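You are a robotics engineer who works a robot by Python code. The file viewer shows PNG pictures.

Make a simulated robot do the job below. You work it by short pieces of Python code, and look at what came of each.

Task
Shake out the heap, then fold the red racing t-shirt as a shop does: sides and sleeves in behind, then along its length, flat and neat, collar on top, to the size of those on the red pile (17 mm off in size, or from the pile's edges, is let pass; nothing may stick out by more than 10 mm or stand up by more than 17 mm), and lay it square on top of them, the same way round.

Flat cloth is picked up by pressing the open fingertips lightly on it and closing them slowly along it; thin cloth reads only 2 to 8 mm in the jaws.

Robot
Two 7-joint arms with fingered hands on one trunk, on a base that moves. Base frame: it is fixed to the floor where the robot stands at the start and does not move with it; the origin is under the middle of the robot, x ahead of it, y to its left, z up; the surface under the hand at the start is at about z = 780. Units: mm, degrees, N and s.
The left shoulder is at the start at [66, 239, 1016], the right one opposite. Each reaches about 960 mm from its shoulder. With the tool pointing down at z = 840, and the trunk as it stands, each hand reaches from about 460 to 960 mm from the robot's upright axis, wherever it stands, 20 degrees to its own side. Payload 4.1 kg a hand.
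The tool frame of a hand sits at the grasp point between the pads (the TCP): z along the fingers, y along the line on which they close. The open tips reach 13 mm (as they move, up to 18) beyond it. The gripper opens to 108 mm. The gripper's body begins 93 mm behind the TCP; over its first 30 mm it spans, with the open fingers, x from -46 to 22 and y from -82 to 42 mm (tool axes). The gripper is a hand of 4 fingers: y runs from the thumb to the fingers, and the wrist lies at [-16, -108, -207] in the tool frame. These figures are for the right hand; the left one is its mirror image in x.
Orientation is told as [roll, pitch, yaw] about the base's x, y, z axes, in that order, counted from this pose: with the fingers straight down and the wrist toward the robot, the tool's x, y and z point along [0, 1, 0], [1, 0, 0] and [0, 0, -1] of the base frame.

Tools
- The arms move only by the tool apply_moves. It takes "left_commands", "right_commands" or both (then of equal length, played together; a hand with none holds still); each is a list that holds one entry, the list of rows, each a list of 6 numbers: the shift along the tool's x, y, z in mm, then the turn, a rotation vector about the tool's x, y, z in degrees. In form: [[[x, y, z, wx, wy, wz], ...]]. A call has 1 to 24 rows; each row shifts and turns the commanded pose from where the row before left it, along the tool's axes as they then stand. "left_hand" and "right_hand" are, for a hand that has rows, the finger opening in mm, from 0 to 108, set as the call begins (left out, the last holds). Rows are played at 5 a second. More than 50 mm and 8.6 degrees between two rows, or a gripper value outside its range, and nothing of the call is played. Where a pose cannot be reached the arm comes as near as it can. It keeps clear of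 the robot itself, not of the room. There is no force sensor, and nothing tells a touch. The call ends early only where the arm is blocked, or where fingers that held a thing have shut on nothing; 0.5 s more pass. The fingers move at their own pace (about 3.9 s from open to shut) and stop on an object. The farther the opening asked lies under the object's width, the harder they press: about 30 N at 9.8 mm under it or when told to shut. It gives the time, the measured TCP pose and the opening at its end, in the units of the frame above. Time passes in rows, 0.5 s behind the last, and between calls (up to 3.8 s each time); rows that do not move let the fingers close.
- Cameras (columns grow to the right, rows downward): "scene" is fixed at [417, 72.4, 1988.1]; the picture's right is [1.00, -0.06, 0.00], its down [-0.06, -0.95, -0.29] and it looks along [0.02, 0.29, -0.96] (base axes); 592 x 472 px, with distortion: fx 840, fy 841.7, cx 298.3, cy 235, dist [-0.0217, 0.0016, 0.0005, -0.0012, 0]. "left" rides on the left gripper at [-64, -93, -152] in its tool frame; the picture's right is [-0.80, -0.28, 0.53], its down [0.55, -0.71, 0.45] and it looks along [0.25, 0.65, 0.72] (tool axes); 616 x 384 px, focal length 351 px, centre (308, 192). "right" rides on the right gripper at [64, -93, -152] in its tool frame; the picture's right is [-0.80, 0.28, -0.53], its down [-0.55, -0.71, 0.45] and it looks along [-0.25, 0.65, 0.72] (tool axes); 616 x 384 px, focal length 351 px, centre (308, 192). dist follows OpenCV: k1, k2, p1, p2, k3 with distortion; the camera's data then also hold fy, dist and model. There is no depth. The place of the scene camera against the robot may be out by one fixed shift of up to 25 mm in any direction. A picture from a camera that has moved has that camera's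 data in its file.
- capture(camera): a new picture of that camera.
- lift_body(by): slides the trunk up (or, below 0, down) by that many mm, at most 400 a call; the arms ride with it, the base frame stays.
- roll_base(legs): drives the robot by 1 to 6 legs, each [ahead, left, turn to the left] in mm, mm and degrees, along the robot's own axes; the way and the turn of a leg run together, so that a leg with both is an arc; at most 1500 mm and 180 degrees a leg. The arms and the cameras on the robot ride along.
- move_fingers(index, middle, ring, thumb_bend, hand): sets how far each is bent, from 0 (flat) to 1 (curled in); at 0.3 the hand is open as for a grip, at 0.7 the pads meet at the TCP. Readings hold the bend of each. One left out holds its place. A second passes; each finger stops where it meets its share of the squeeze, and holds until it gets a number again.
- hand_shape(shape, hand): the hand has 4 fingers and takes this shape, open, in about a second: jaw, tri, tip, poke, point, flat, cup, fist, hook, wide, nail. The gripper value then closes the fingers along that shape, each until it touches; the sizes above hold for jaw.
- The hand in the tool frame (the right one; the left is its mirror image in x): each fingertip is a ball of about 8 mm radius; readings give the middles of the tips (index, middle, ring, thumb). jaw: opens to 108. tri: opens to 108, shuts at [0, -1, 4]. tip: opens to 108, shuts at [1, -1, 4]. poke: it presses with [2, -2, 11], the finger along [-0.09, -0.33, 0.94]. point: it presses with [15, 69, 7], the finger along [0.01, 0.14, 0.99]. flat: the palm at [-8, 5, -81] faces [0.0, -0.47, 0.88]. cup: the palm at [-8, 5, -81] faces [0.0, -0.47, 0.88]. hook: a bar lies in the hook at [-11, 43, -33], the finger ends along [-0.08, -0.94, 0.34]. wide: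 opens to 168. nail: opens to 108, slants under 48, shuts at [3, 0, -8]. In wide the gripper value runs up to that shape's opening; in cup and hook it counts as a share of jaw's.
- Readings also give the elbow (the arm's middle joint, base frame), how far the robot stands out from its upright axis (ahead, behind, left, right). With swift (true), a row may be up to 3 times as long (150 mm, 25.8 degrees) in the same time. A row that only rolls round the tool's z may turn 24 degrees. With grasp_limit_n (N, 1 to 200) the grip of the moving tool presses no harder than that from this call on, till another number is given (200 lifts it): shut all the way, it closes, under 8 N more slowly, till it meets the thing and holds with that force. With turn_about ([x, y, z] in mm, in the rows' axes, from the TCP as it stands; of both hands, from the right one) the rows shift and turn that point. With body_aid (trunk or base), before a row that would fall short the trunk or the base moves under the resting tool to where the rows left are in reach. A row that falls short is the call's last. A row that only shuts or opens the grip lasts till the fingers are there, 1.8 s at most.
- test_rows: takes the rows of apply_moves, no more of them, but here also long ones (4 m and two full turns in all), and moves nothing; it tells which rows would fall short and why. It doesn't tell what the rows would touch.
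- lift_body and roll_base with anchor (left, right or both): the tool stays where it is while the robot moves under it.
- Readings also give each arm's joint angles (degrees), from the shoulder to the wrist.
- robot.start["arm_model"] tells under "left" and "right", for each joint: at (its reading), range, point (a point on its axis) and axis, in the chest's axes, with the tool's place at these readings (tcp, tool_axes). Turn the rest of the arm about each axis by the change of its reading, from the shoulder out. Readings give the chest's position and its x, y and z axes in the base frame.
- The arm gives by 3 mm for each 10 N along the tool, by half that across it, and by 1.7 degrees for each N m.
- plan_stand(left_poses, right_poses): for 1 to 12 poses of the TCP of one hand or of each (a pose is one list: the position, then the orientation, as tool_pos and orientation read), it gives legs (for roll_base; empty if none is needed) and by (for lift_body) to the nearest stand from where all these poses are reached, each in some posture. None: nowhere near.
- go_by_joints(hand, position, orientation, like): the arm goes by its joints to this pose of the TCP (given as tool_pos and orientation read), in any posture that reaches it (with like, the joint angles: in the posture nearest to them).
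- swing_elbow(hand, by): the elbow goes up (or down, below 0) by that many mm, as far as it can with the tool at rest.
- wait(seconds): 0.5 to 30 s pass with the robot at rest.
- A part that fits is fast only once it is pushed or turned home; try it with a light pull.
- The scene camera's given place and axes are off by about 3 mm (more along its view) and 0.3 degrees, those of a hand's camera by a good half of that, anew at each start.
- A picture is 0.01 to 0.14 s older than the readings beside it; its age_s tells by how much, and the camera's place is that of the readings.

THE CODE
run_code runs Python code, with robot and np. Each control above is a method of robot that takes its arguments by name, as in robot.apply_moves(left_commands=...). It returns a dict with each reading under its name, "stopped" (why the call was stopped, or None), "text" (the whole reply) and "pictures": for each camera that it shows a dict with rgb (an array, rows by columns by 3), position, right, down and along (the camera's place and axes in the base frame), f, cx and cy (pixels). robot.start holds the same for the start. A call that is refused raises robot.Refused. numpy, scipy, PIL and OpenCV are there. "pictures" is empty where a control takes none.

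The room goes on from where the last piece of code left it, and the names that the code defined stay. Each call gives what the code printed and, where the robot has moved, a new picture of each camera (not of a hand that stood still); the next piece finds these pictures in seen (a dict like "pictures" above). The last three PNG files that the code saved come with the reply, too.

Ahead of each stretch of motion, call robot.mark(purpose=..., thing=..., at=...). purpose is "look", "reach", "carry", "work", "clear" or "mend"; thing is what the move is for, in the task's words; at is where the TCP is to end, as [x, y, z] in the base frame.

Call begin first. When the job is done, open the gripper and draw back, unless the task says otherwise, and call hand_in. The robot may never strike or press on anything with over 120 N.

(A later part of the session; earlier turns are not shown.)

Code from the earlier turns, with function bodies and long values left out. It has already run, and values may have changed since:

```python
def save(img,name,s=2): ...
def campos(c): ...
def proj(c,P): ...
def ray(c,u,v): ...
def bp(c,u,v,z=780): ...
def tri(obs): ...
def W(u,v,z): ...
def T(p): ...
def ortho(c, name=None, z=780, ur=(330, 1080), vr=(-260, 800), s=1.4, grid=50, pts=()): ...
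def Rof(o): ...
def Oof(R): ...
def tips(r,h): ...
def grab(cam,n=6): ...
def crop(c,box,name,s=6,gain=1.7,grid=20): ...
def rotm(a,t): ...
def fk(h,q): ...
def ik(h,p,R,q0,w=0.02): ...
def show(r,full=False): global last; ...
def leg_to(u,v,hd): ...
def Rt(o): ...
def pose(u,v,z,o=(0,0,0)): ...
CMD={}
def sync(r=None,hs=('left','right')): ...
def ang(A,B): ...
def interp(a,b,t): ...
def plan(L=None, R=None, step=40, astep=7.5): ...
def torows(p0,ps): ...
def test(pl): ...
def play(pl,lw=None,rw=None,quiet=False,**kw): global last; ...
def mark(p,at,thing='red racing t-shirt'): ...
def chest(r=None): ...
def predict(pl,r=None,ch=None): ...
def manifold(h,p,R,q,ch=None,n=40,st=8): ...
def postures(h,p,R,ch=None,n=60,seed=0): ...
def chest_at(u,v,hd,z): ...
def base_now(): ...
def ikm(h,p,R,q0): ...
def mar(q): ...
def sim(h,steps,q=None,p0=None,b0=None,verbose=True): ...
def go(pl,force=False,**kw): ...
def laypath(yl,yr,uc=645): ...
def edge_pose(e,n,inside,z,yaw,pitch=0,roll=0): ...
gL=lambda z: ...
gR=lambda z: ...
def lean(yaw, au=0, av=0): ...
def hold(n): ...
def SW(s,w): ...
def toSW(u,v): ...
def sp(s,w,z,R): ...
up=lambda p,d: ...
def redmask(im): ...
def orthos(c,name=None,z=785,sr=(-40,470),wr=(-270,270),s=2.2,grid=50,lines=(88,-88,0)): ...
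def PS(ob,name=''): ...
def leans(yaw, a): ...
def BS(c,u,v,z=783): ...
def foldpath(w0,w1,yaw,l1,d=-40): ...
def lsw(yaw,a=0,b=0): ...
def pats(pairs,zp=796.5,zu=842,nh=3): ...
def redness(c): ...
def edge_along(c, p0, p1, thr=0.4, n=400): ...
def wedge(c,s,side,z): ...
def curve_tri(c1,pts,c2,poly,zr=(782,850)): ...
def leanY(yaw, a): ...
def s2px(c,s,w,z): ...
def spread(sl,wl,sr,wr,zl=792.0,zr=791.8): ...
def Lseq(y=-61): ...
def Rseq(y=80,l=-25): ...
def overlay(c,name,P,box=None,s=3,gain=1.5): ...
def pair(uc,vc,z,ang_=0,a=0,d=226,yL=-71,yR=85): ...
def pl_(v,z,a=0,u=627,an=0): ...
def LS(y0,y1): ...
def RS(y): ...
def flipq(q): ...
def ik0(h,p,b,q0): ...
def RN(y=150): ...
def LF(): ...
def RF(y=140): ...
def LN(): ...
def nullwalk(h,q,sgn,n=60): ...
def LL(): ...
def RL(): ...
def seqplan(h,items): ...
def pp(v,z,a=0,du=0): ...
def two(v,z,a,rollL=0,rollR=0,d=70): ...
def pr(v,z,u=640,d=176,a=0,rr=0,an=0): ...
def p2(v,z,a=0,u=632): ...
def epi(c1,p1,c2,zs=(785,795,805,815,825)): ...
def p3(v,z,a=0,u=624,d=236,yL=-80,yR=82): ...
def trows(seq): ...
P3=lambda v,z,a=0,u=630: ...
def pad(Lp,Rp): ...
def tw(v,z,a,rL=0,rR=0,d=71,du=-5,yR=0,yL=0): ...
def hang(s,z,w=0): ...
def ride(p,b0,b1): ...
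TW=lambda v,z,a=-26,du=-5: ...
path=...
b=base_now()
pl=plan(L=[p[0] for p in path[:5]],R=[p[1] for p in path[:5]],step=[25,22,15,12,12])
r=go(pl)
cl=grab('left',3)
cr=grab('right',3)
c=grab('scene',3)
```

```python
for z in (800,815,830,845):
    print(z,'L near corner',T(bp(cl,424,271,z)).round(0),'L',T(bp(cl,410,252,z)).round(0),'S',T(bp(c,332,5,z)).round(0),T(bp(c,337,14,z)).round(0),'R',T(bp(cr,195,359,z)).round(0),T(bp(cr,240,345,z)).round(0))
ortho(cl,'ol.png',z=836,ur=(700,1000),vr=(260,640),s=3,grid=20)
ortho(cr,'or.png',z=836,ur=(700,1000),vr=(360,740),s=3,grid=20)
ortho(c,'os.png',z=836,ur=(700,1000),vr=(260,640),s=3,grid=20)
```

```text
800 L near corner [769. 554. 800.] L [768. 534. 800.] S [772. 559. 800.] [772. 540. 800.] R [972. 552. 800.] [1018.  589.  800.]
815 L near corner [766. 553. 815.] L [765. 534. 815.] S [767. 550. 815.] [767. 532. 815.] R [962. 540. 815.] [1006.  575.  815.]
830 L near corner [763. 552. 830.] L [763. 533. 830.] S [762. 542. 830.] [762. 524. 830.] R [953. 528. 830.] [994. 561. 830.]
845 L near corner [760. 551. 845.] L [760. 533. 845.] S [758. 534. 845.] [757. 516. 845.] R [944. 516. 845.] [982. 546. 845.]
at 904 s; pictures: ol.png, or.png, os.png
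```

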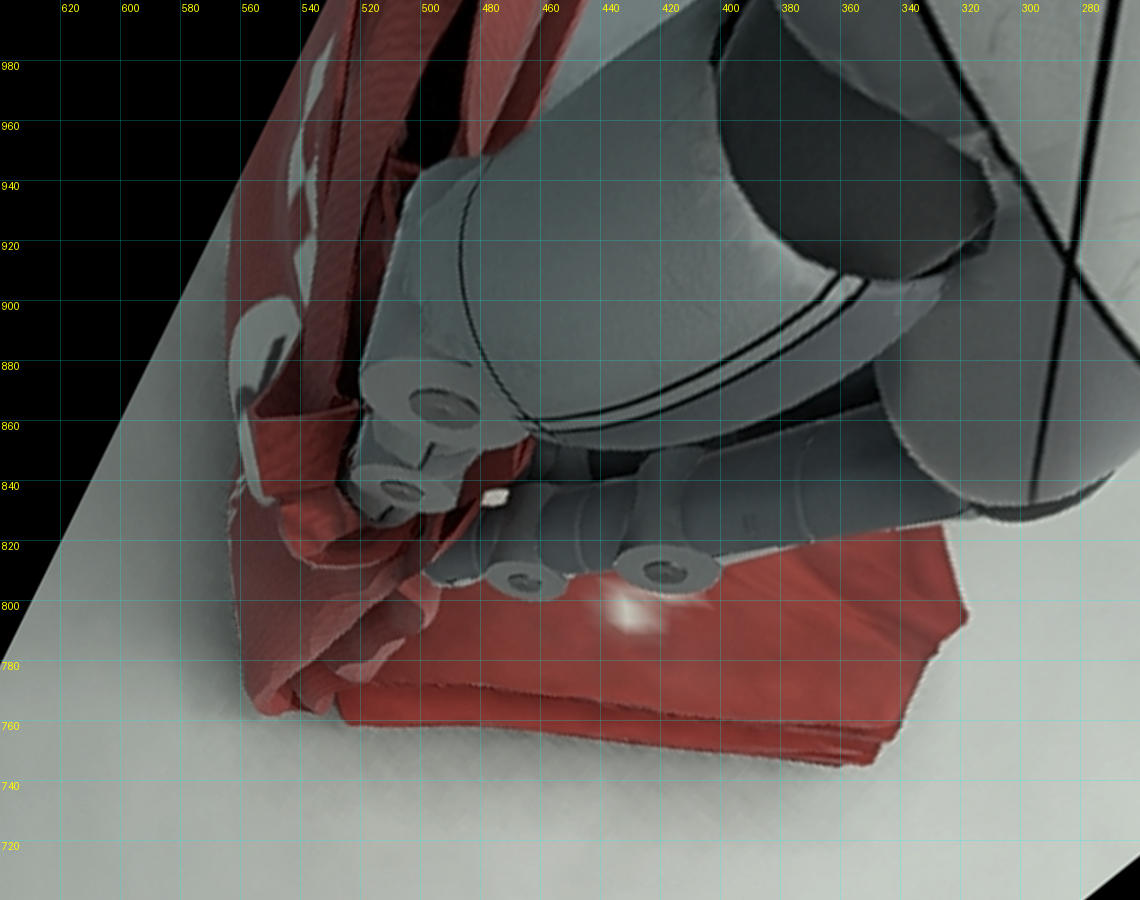

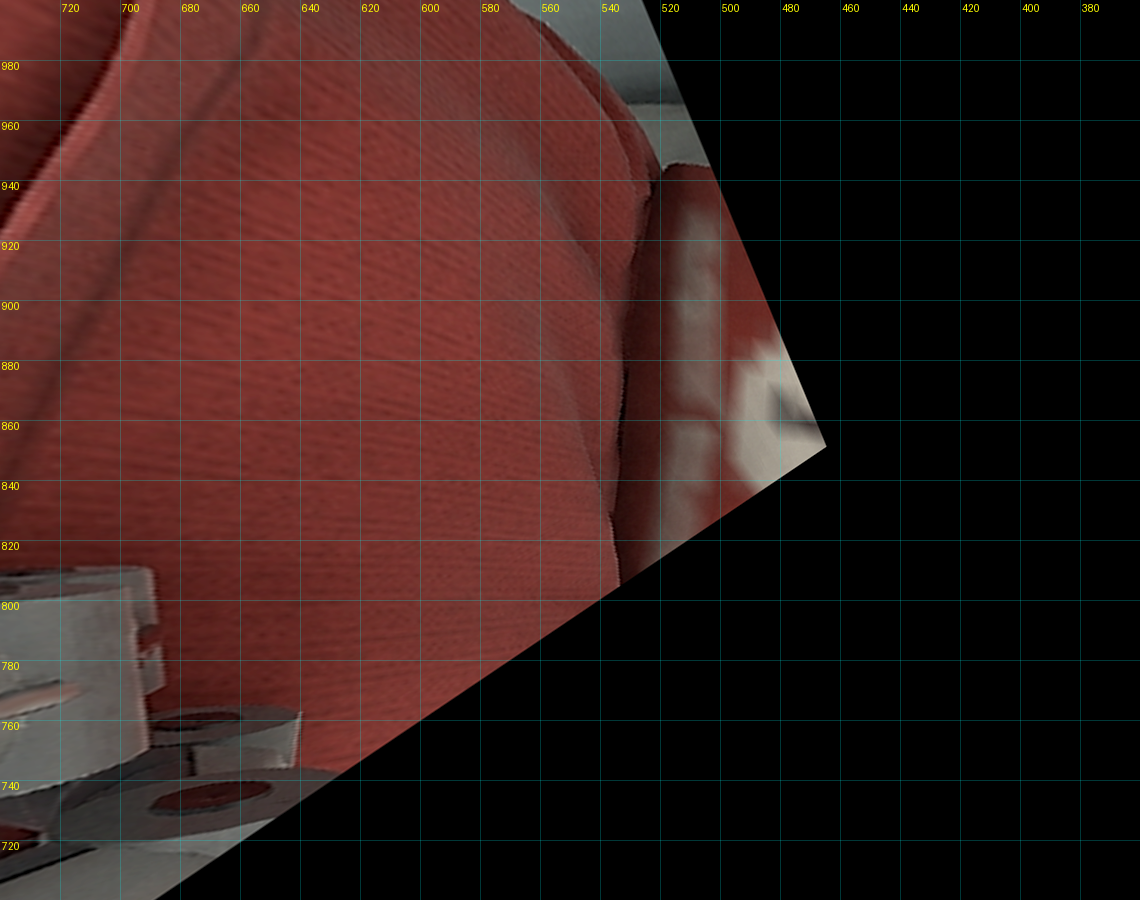

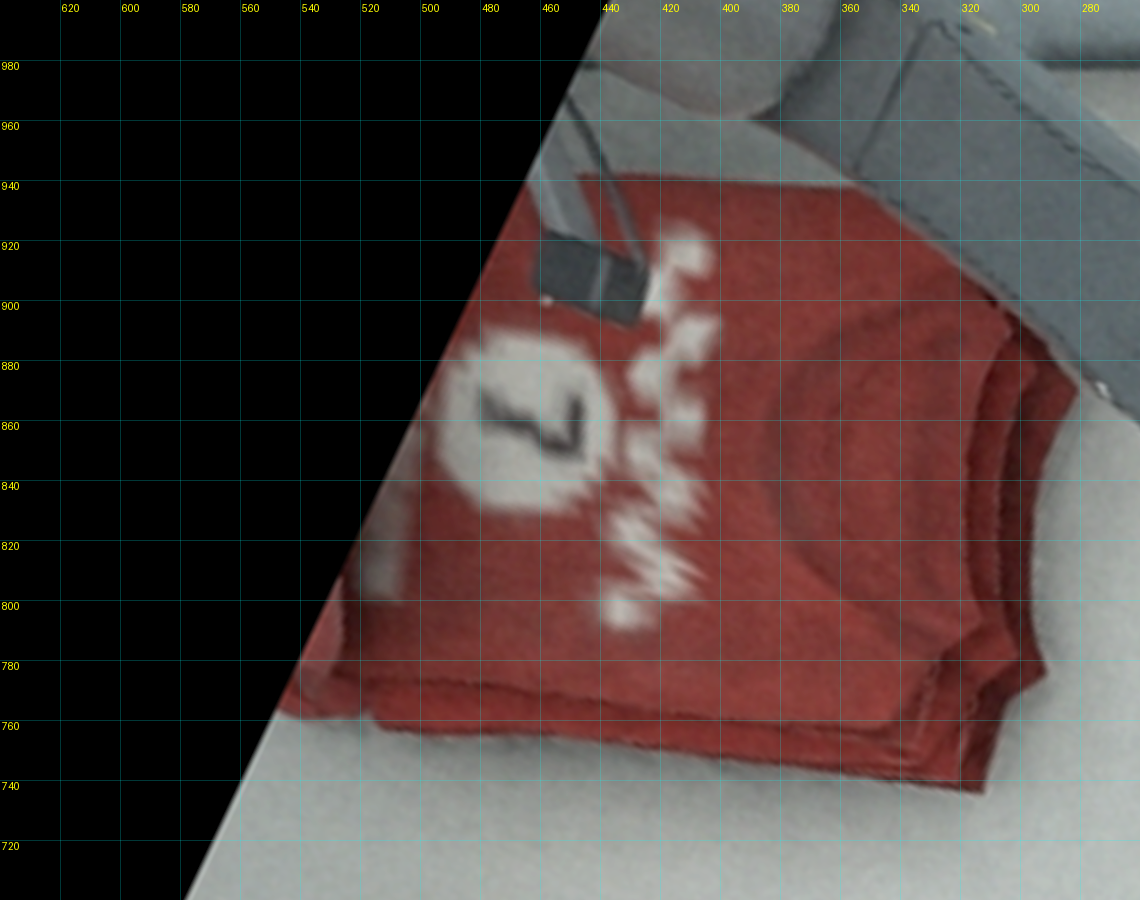

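```python
mark('carry',path[8][0])
pl=plan(L=[p[0] for p in path[5:9]],R=[p[1] for p in path[5:9]],step=[13,12,12,10])
print(len(pl['left']))
r=go(pl)
cl=grab('left',3);cr=grab('right',3);c=grab('scene',3)
crop(cl,(0,0,616,384),'l.png',2,1.2);crop(cr,(0,0,616,384),'r.png',2,1.2);crop(c,(280,0,592,200),'s.png',4,1.2)
```

```text
14
t=907.8 stopped=None
 left: uvz=[775.2 398.6 874.1] rpy_t=[  4.5  26.4 -92.7] w=0.0 q=[86.4, 8.9, -99.0, 35.6, -61.9, 64.2, 99.4] el=[ 477.  535. 1202.]
 right: uvz=[913.9 390.8 874.4] rpy_t=[-13.  -26.6  89.2] w=0.0 q=[56.7, 39.8, -73.5, 52.0, -18.3, 29.3, 71.7] el=[ 631.  -14. 1095.]
 base uv=[107. 210.] hd=22.1 chest z=1234.5
 err {'left': [0.9, -0.9, -0.9], 'right': [0.6, 0.3, -0.6]}
at 908 s; pictures: scene, right, left, l.png, r.png, s.png
```

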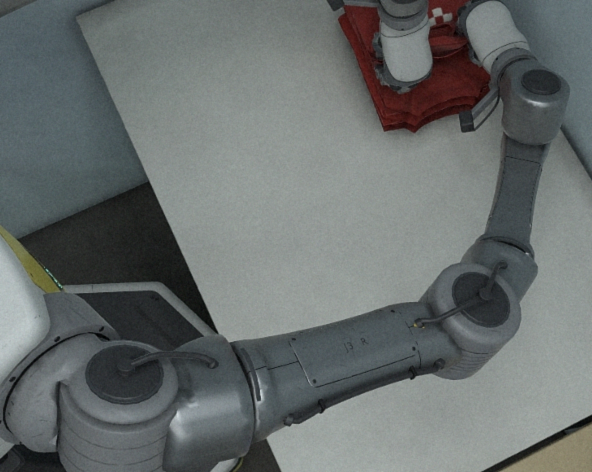

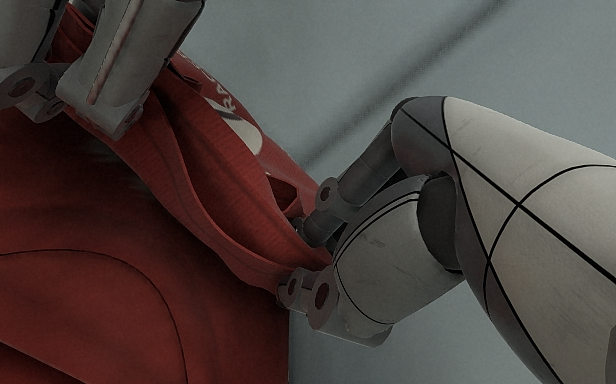

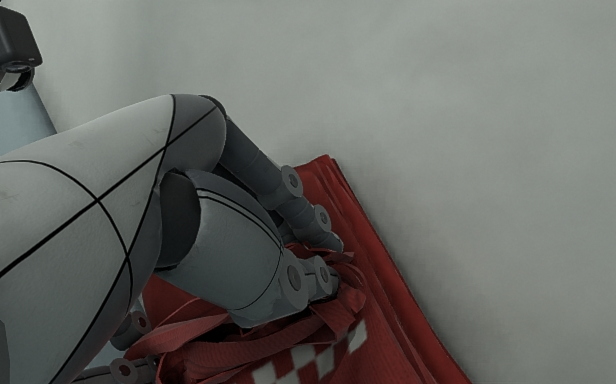

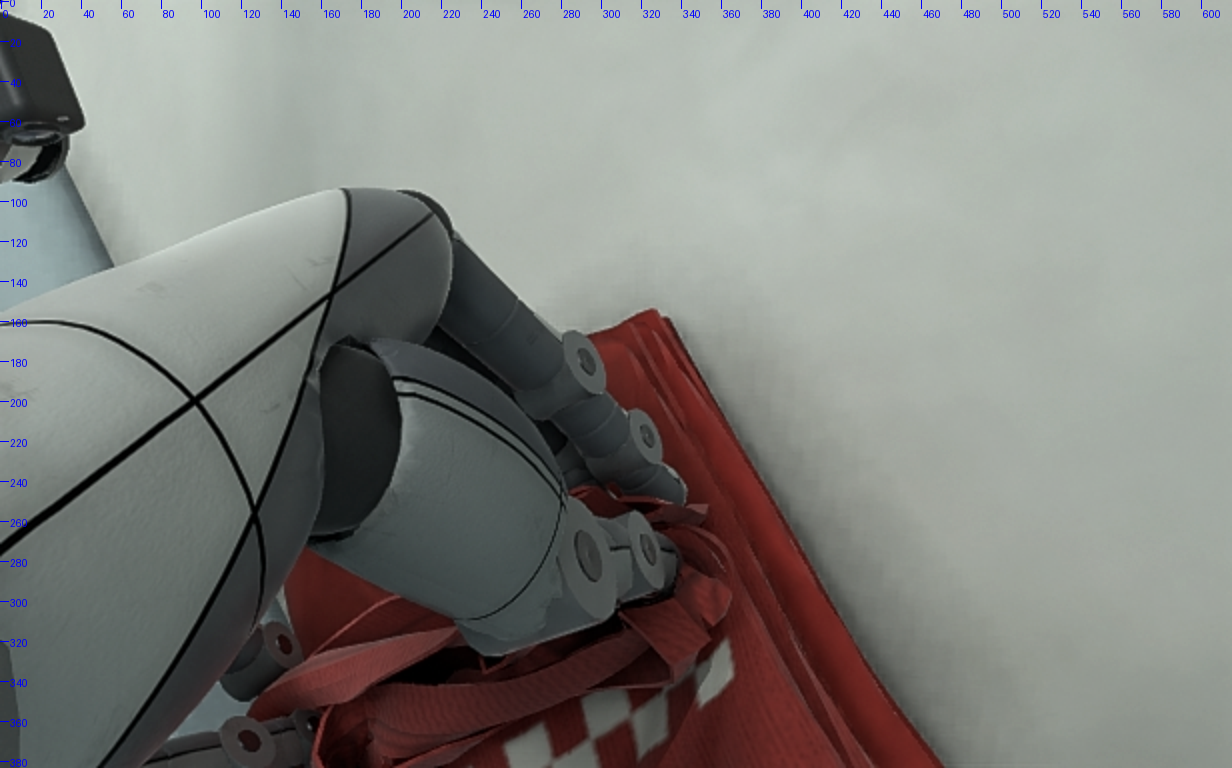

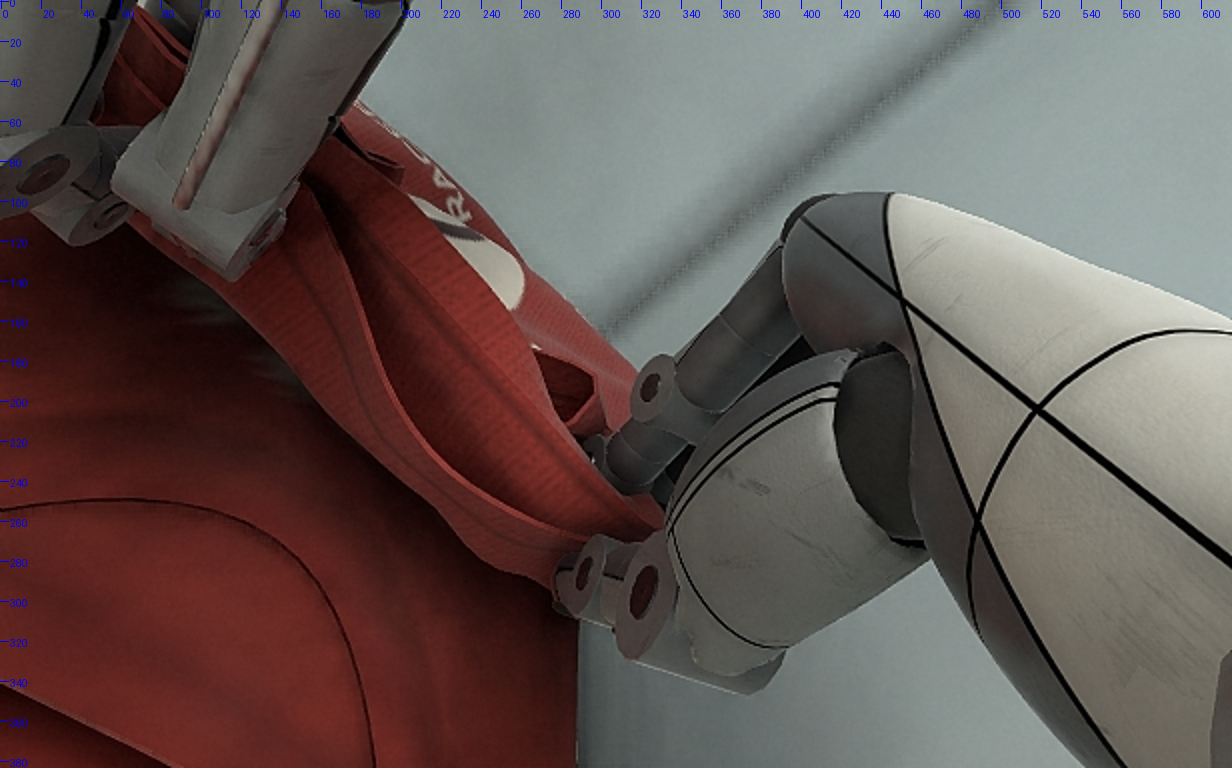

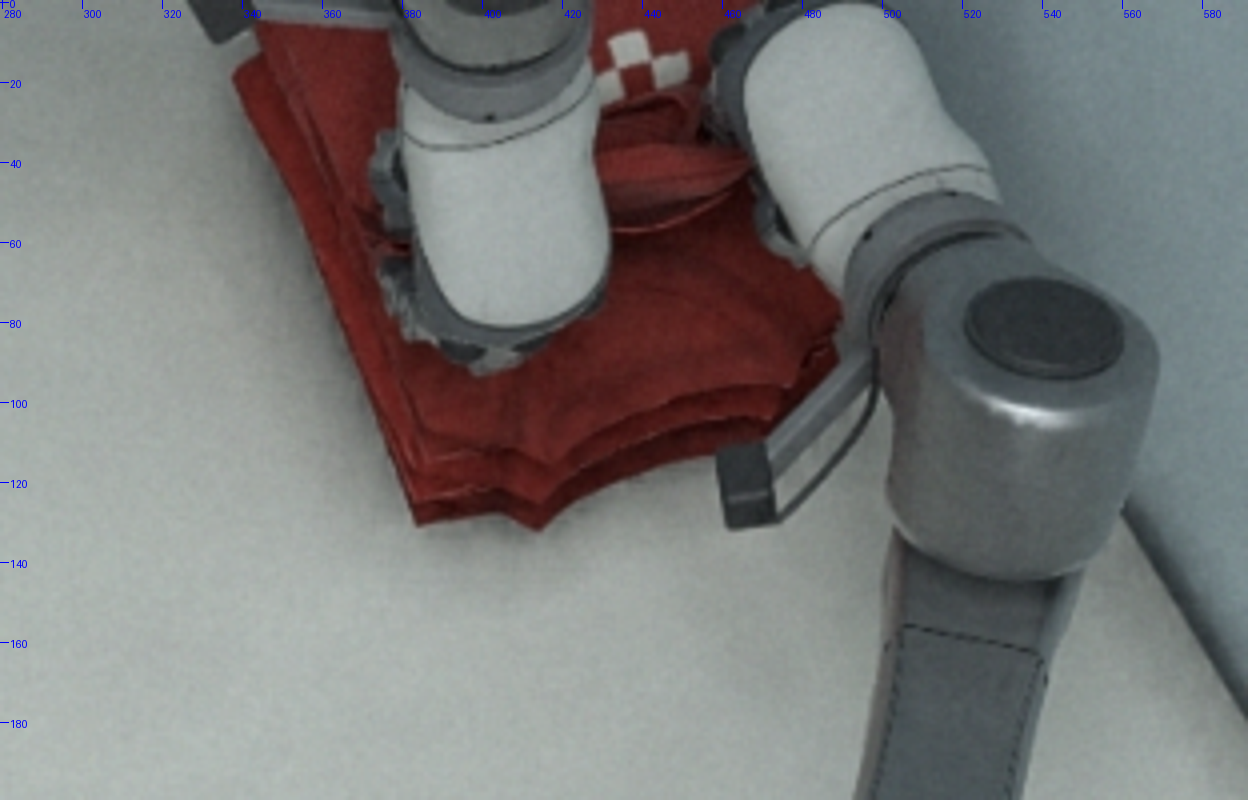

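```python
ortho(cl,'ol.png',z=860,ur=(700,1000),vr=(260,640),s=3,grid=20)
ortho(c,'os.png',z=860,ur=(700,1000),vr=(260,640),s=3,grid=20)
crop(c,(320,0,400,70),'s.png',12,1.4)
for z in (840,850,860,870,880):
    print(z,[T(bp(cr,x,y,z)).round(0)[:2].tolist() for x,y in ((180,51),(215,77),(260,127),(290,152),(316,183),(228,100),(252,148))])
print(T(cr['position']))
```

```text
840 [[788.0, 632.0], [828.0, 656.0], [899.0, 641.0], [951.0, 656.0], [999.0, 639.0], [852.0, 628.0], [893.0, 568.0]]
850 [[790.0, 598.0], [827.0, 620.0], [892.0, 606.0], [939.0, 620.0], [983.0, 604.0], [849.0, 594.0], [886.0, 540.0]]
860 [[792.0, 564.0], [826.0, 584.0], [884.0, 571.0], [927.0, 584.0], [966.0, 570.0], [846.0, 560.0], [879.0, 512.0]]
870 [[795.0, 530.0], [825.0, 547.0], [877.0, 536.0], [914.0, 547.0], [950.0, 535.0], [842.0, 527.0], [872.0, 483.0]]
880 [[797.0, 496.0], [823.0, 511.0], [869.0, 501.0], [902.0, 511.0], [933.0, 500.0], [839.0, 493.0], [865.0, 455.0]]
[813.97327776 249.33592421 952.4       ]
at 908 s; pictures: ol.png, os.png, s.png
```

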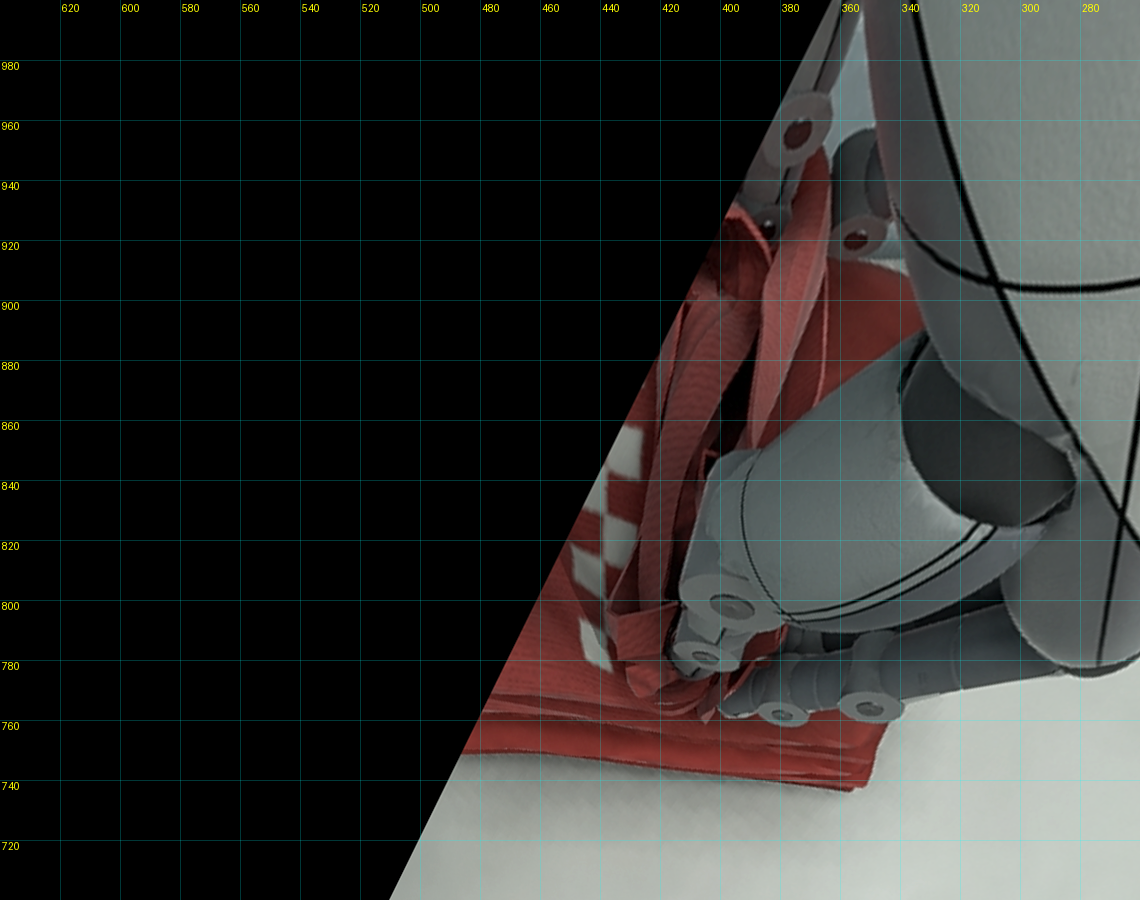

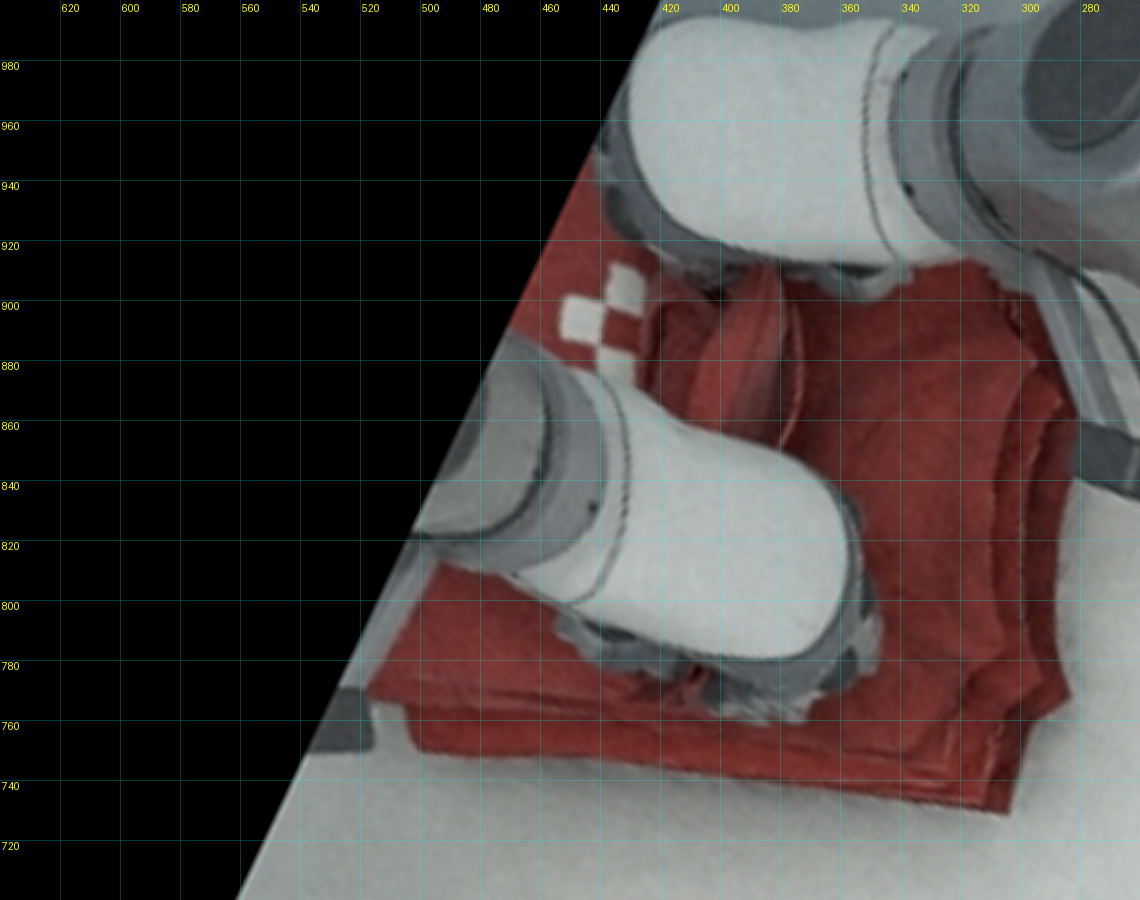

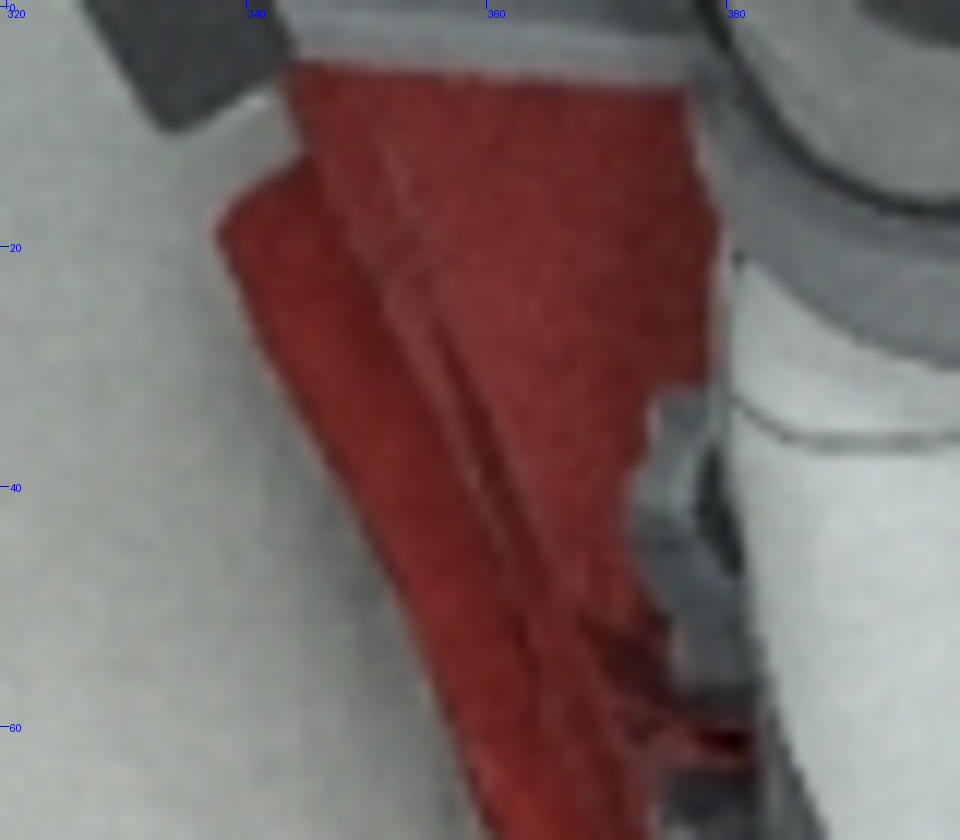

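```python
p=TW(378,866,-26,-5)
mark('carry',p[0])
pl=plan(L=[p[0]],R=[p[1]],step=7)
r=go(pl)
cl=grab('left',3);cr=grab('right',3);c=grab('scene',4)
ortho(cl,'ol.png',z=860,ur=(700,1000),vr=(260,640),s=3,grid=20)
ortho(cr,'or.png',z=868,ur=(700,1000),vr=(260,640),s=3,grid=20)
ortho(c,'os.png',z=850,ur=(700,1000),vr=(260,640),s=3,grid=20)
```

```text
t=909.0 stopped=None
 left: uvz=[774.3 381.5 866.3] rpy_t=[  4.6  26.5 -92.7] w=0.0 q=[86.1, 6.6, -99.3, 33.8, -62.0, 63.9, 99.8] el=[ 479.  521. 1195.]
 right: uvz=[913.4 373.6 866.9] rpy_t=[-13.  -26.8  89.2] w=0.0 q=[55.0, 40.9, -72.5, 52.5, -18.0, 30.2, 70.3] el=[ 627.  -26. 1090.]
 base uv=[107. 210.] hd=22.1 chest z=1234.5
 err {'left': [1.1, -1.0, 0.3], 'right': [1.2, 0.1, 0.9]}
at 909 s; pictures: scene, right, left, ol.png, or.png, os.png
```

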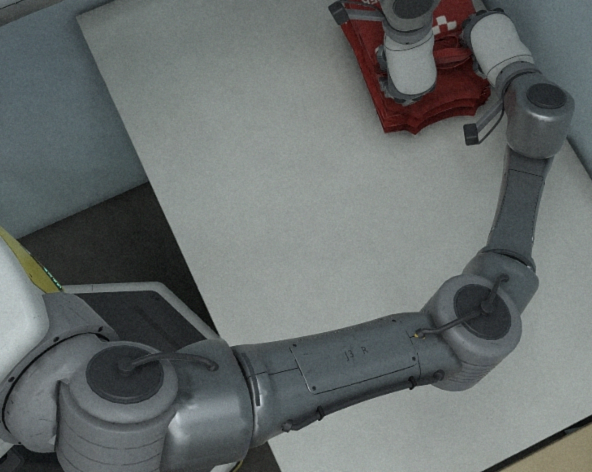

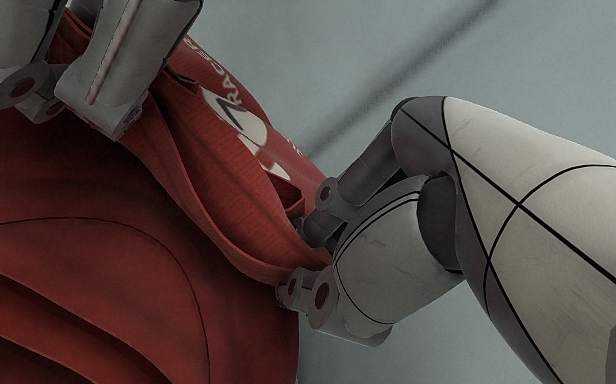

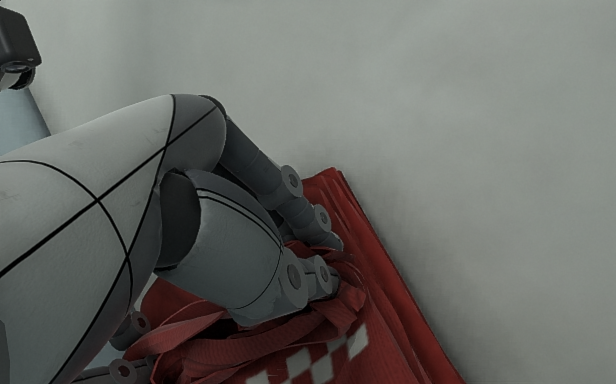

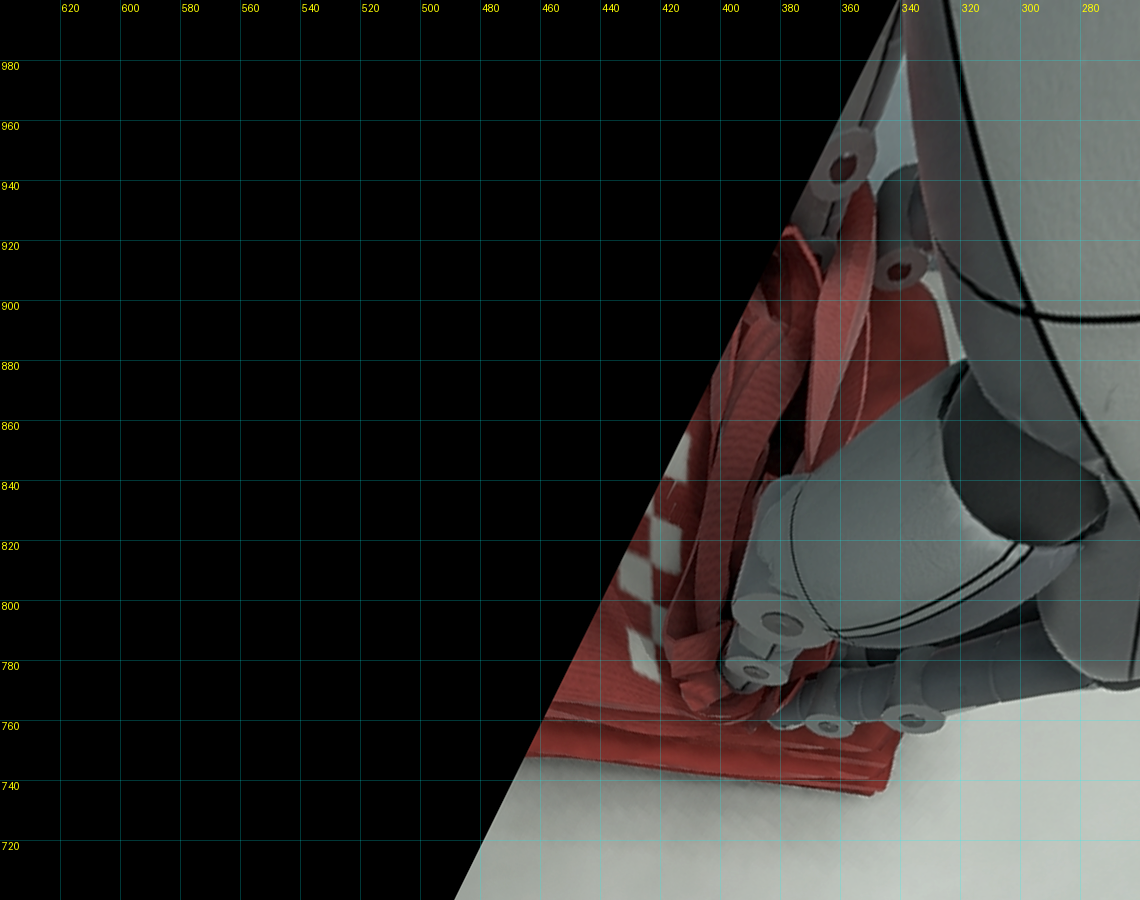

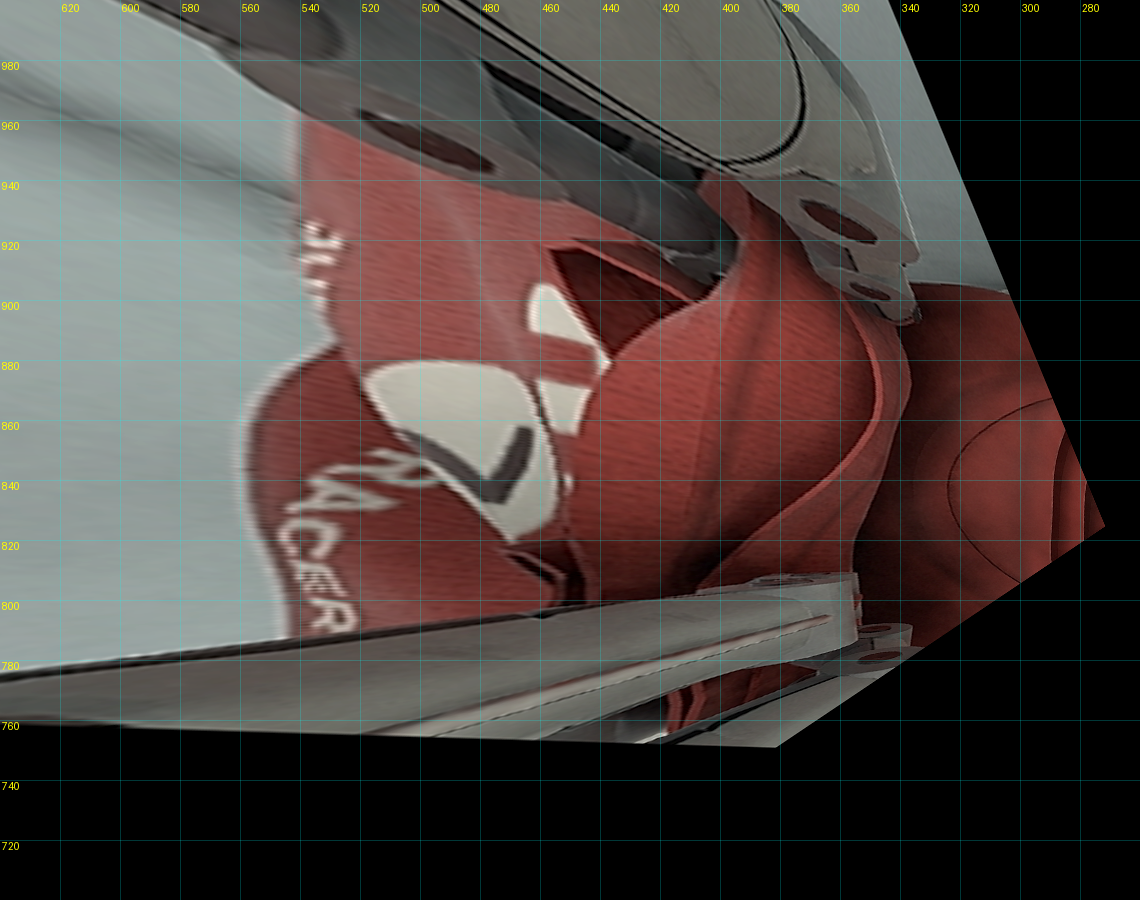

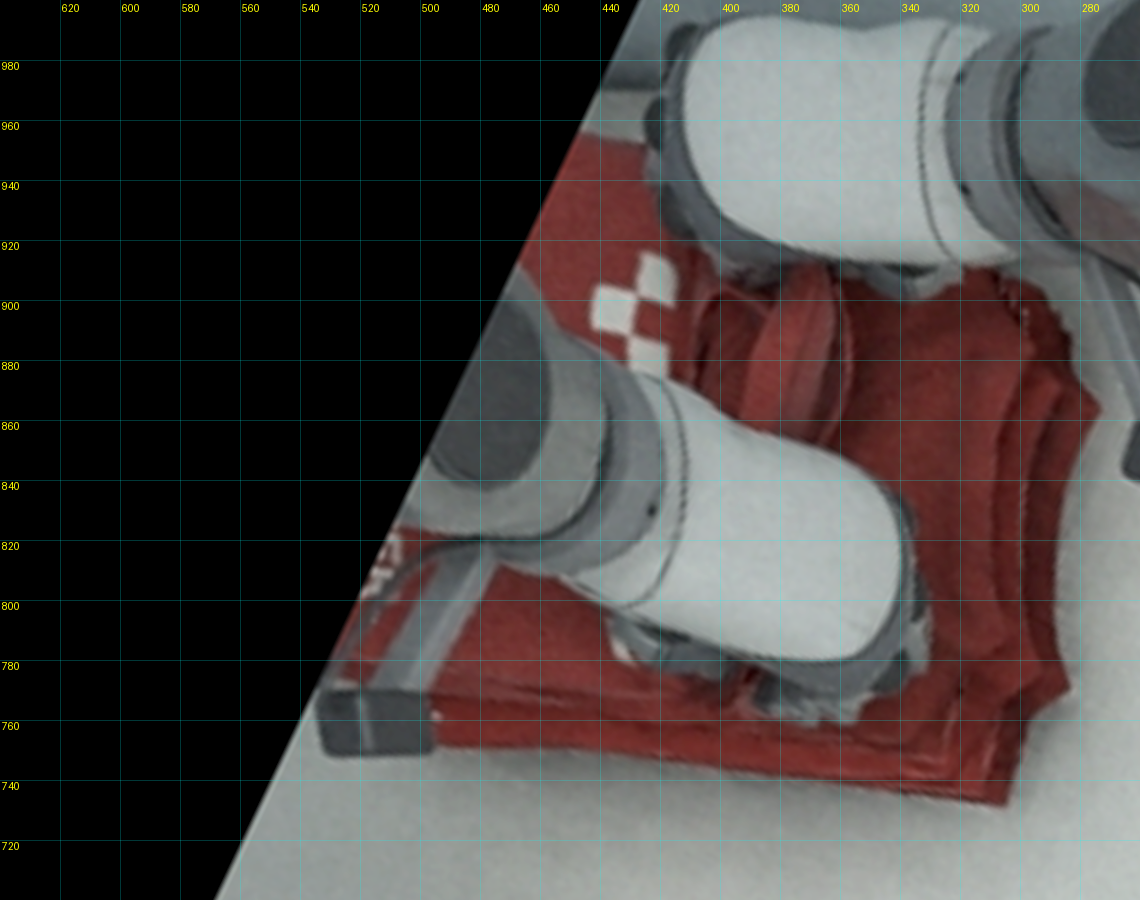

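```python
crop(cr,(120,0,400,260),'r.png',4,1.3)
crop(c,(320,0,500,140),'s.png',7,1.4)
crop(cl,(200,140,500,384),'l.png',4,1.4)
```

```text
at 909 s; pictures: r.png, s.png, l.png
```

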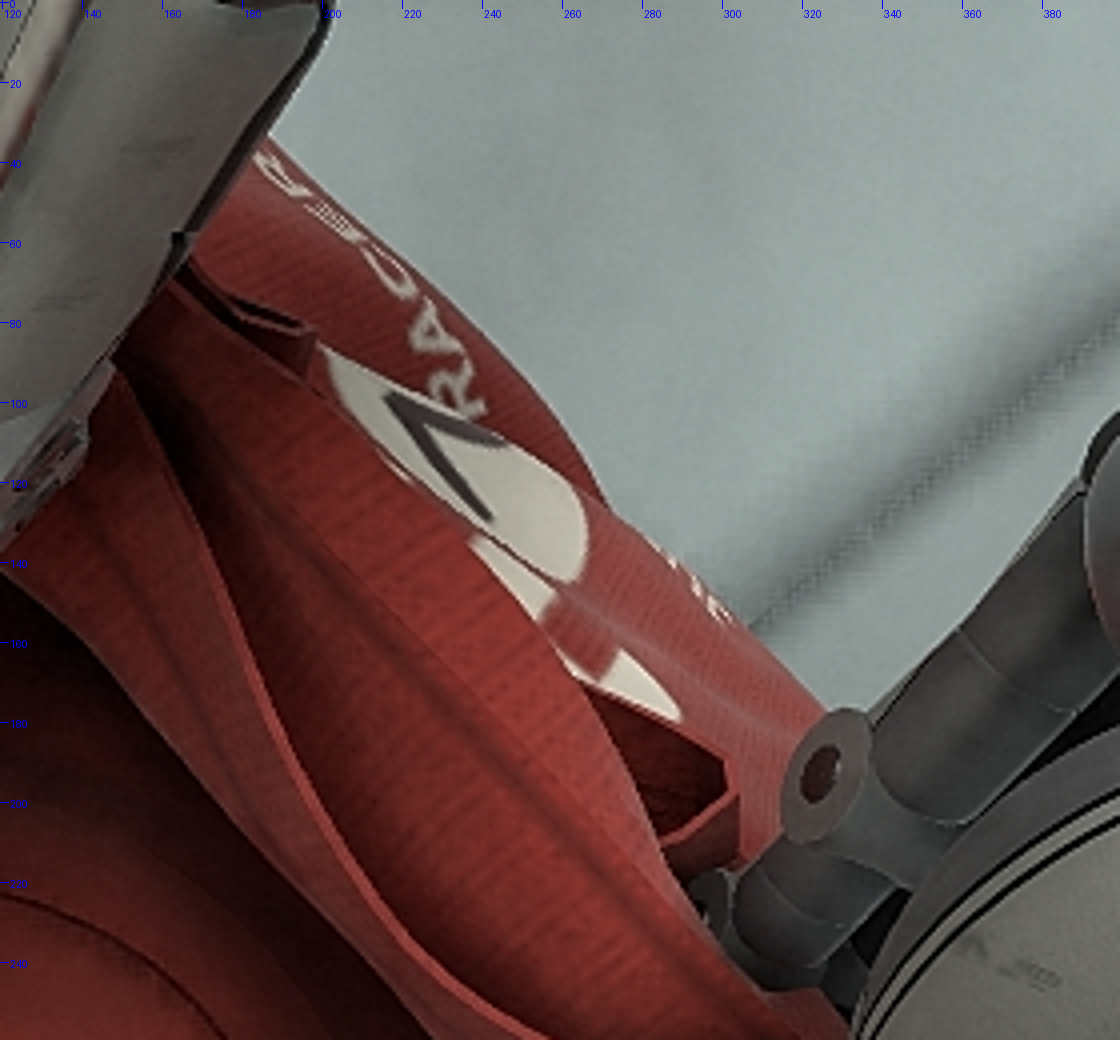

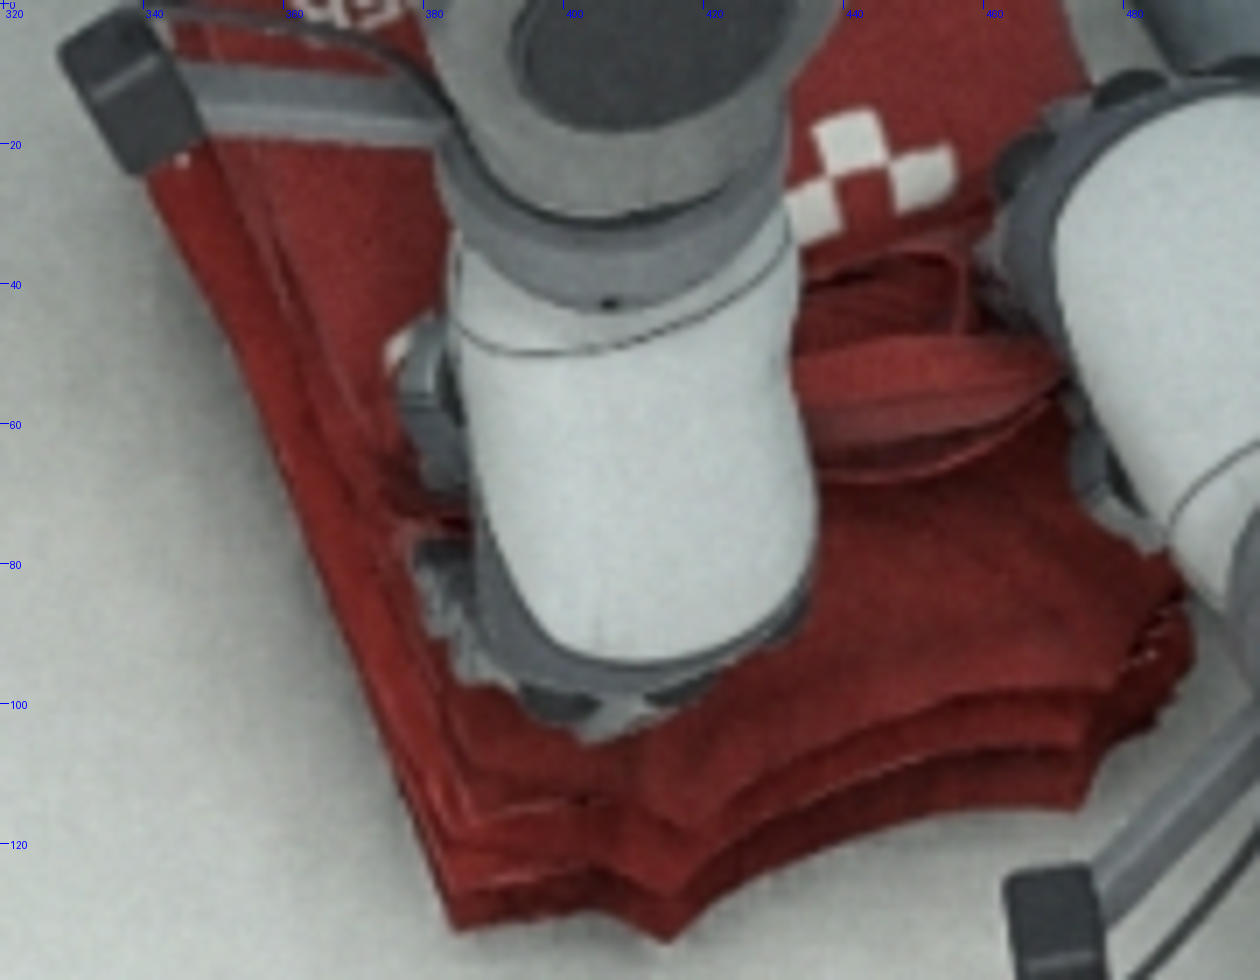

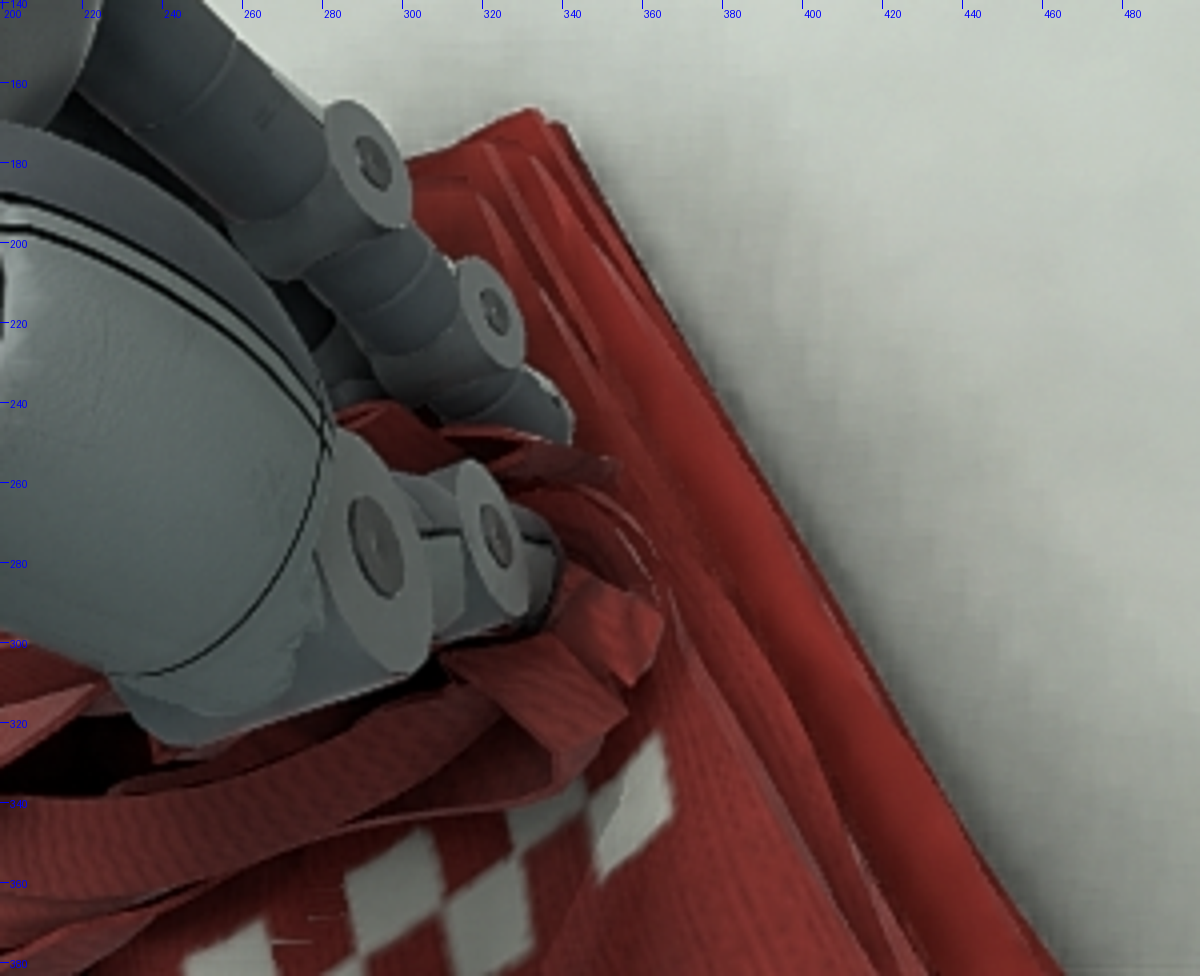

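```python
p=TW(378,868,-20,-5)
mark('work',p[0])
pl={'left':[CMD['left']]*3,'right':[CMD['right']]*3}
p2=plan(L=[p[0]],R=[p[1]],step=7,astep=3)
pl={h:pl[h]+p2[h] for h in pl}
r=go(pl,lw=34,rw=34)
cl=grab('left',3);cr=grab('right',3);c=grab('scene',4)
crop(cr,(0,0,450,384),'r.png',3,1.3)
crop(c,(320,0,500,140),'s.png',7,1.4)
crop(cl,(100,140,500,384),'l.png',3,1.4)
```

```text
t=912.2 stopped=None
 left: uvz=[773.9 382.4 866.9] rpy_t=[  4.9  20.6 -92.6] w=22.3 q=[84.1, 9.5, -96.1, 36.0, -59.7, 62.6, 97.0] el=[ 474.  542. 1189.]
 right: uvz=[913.6 373.7 867.5] rpy_t=[-13.  -20.7  88.7] w=25.9 q=[59.8, 42.4, -79.7, 53.9, -21.4, 27.4, 77.8] el=[ 638.  -23. 1117.]
 base uv=[107. 210.] hd=22.1 chest z=1234.4
 err {'left': [0.7, -0.1, -1.1], 'right': [1.4, 0.2, -0.5]}
at 913 s; pictures: scene, right, left, r.png, s.png, l.png
```

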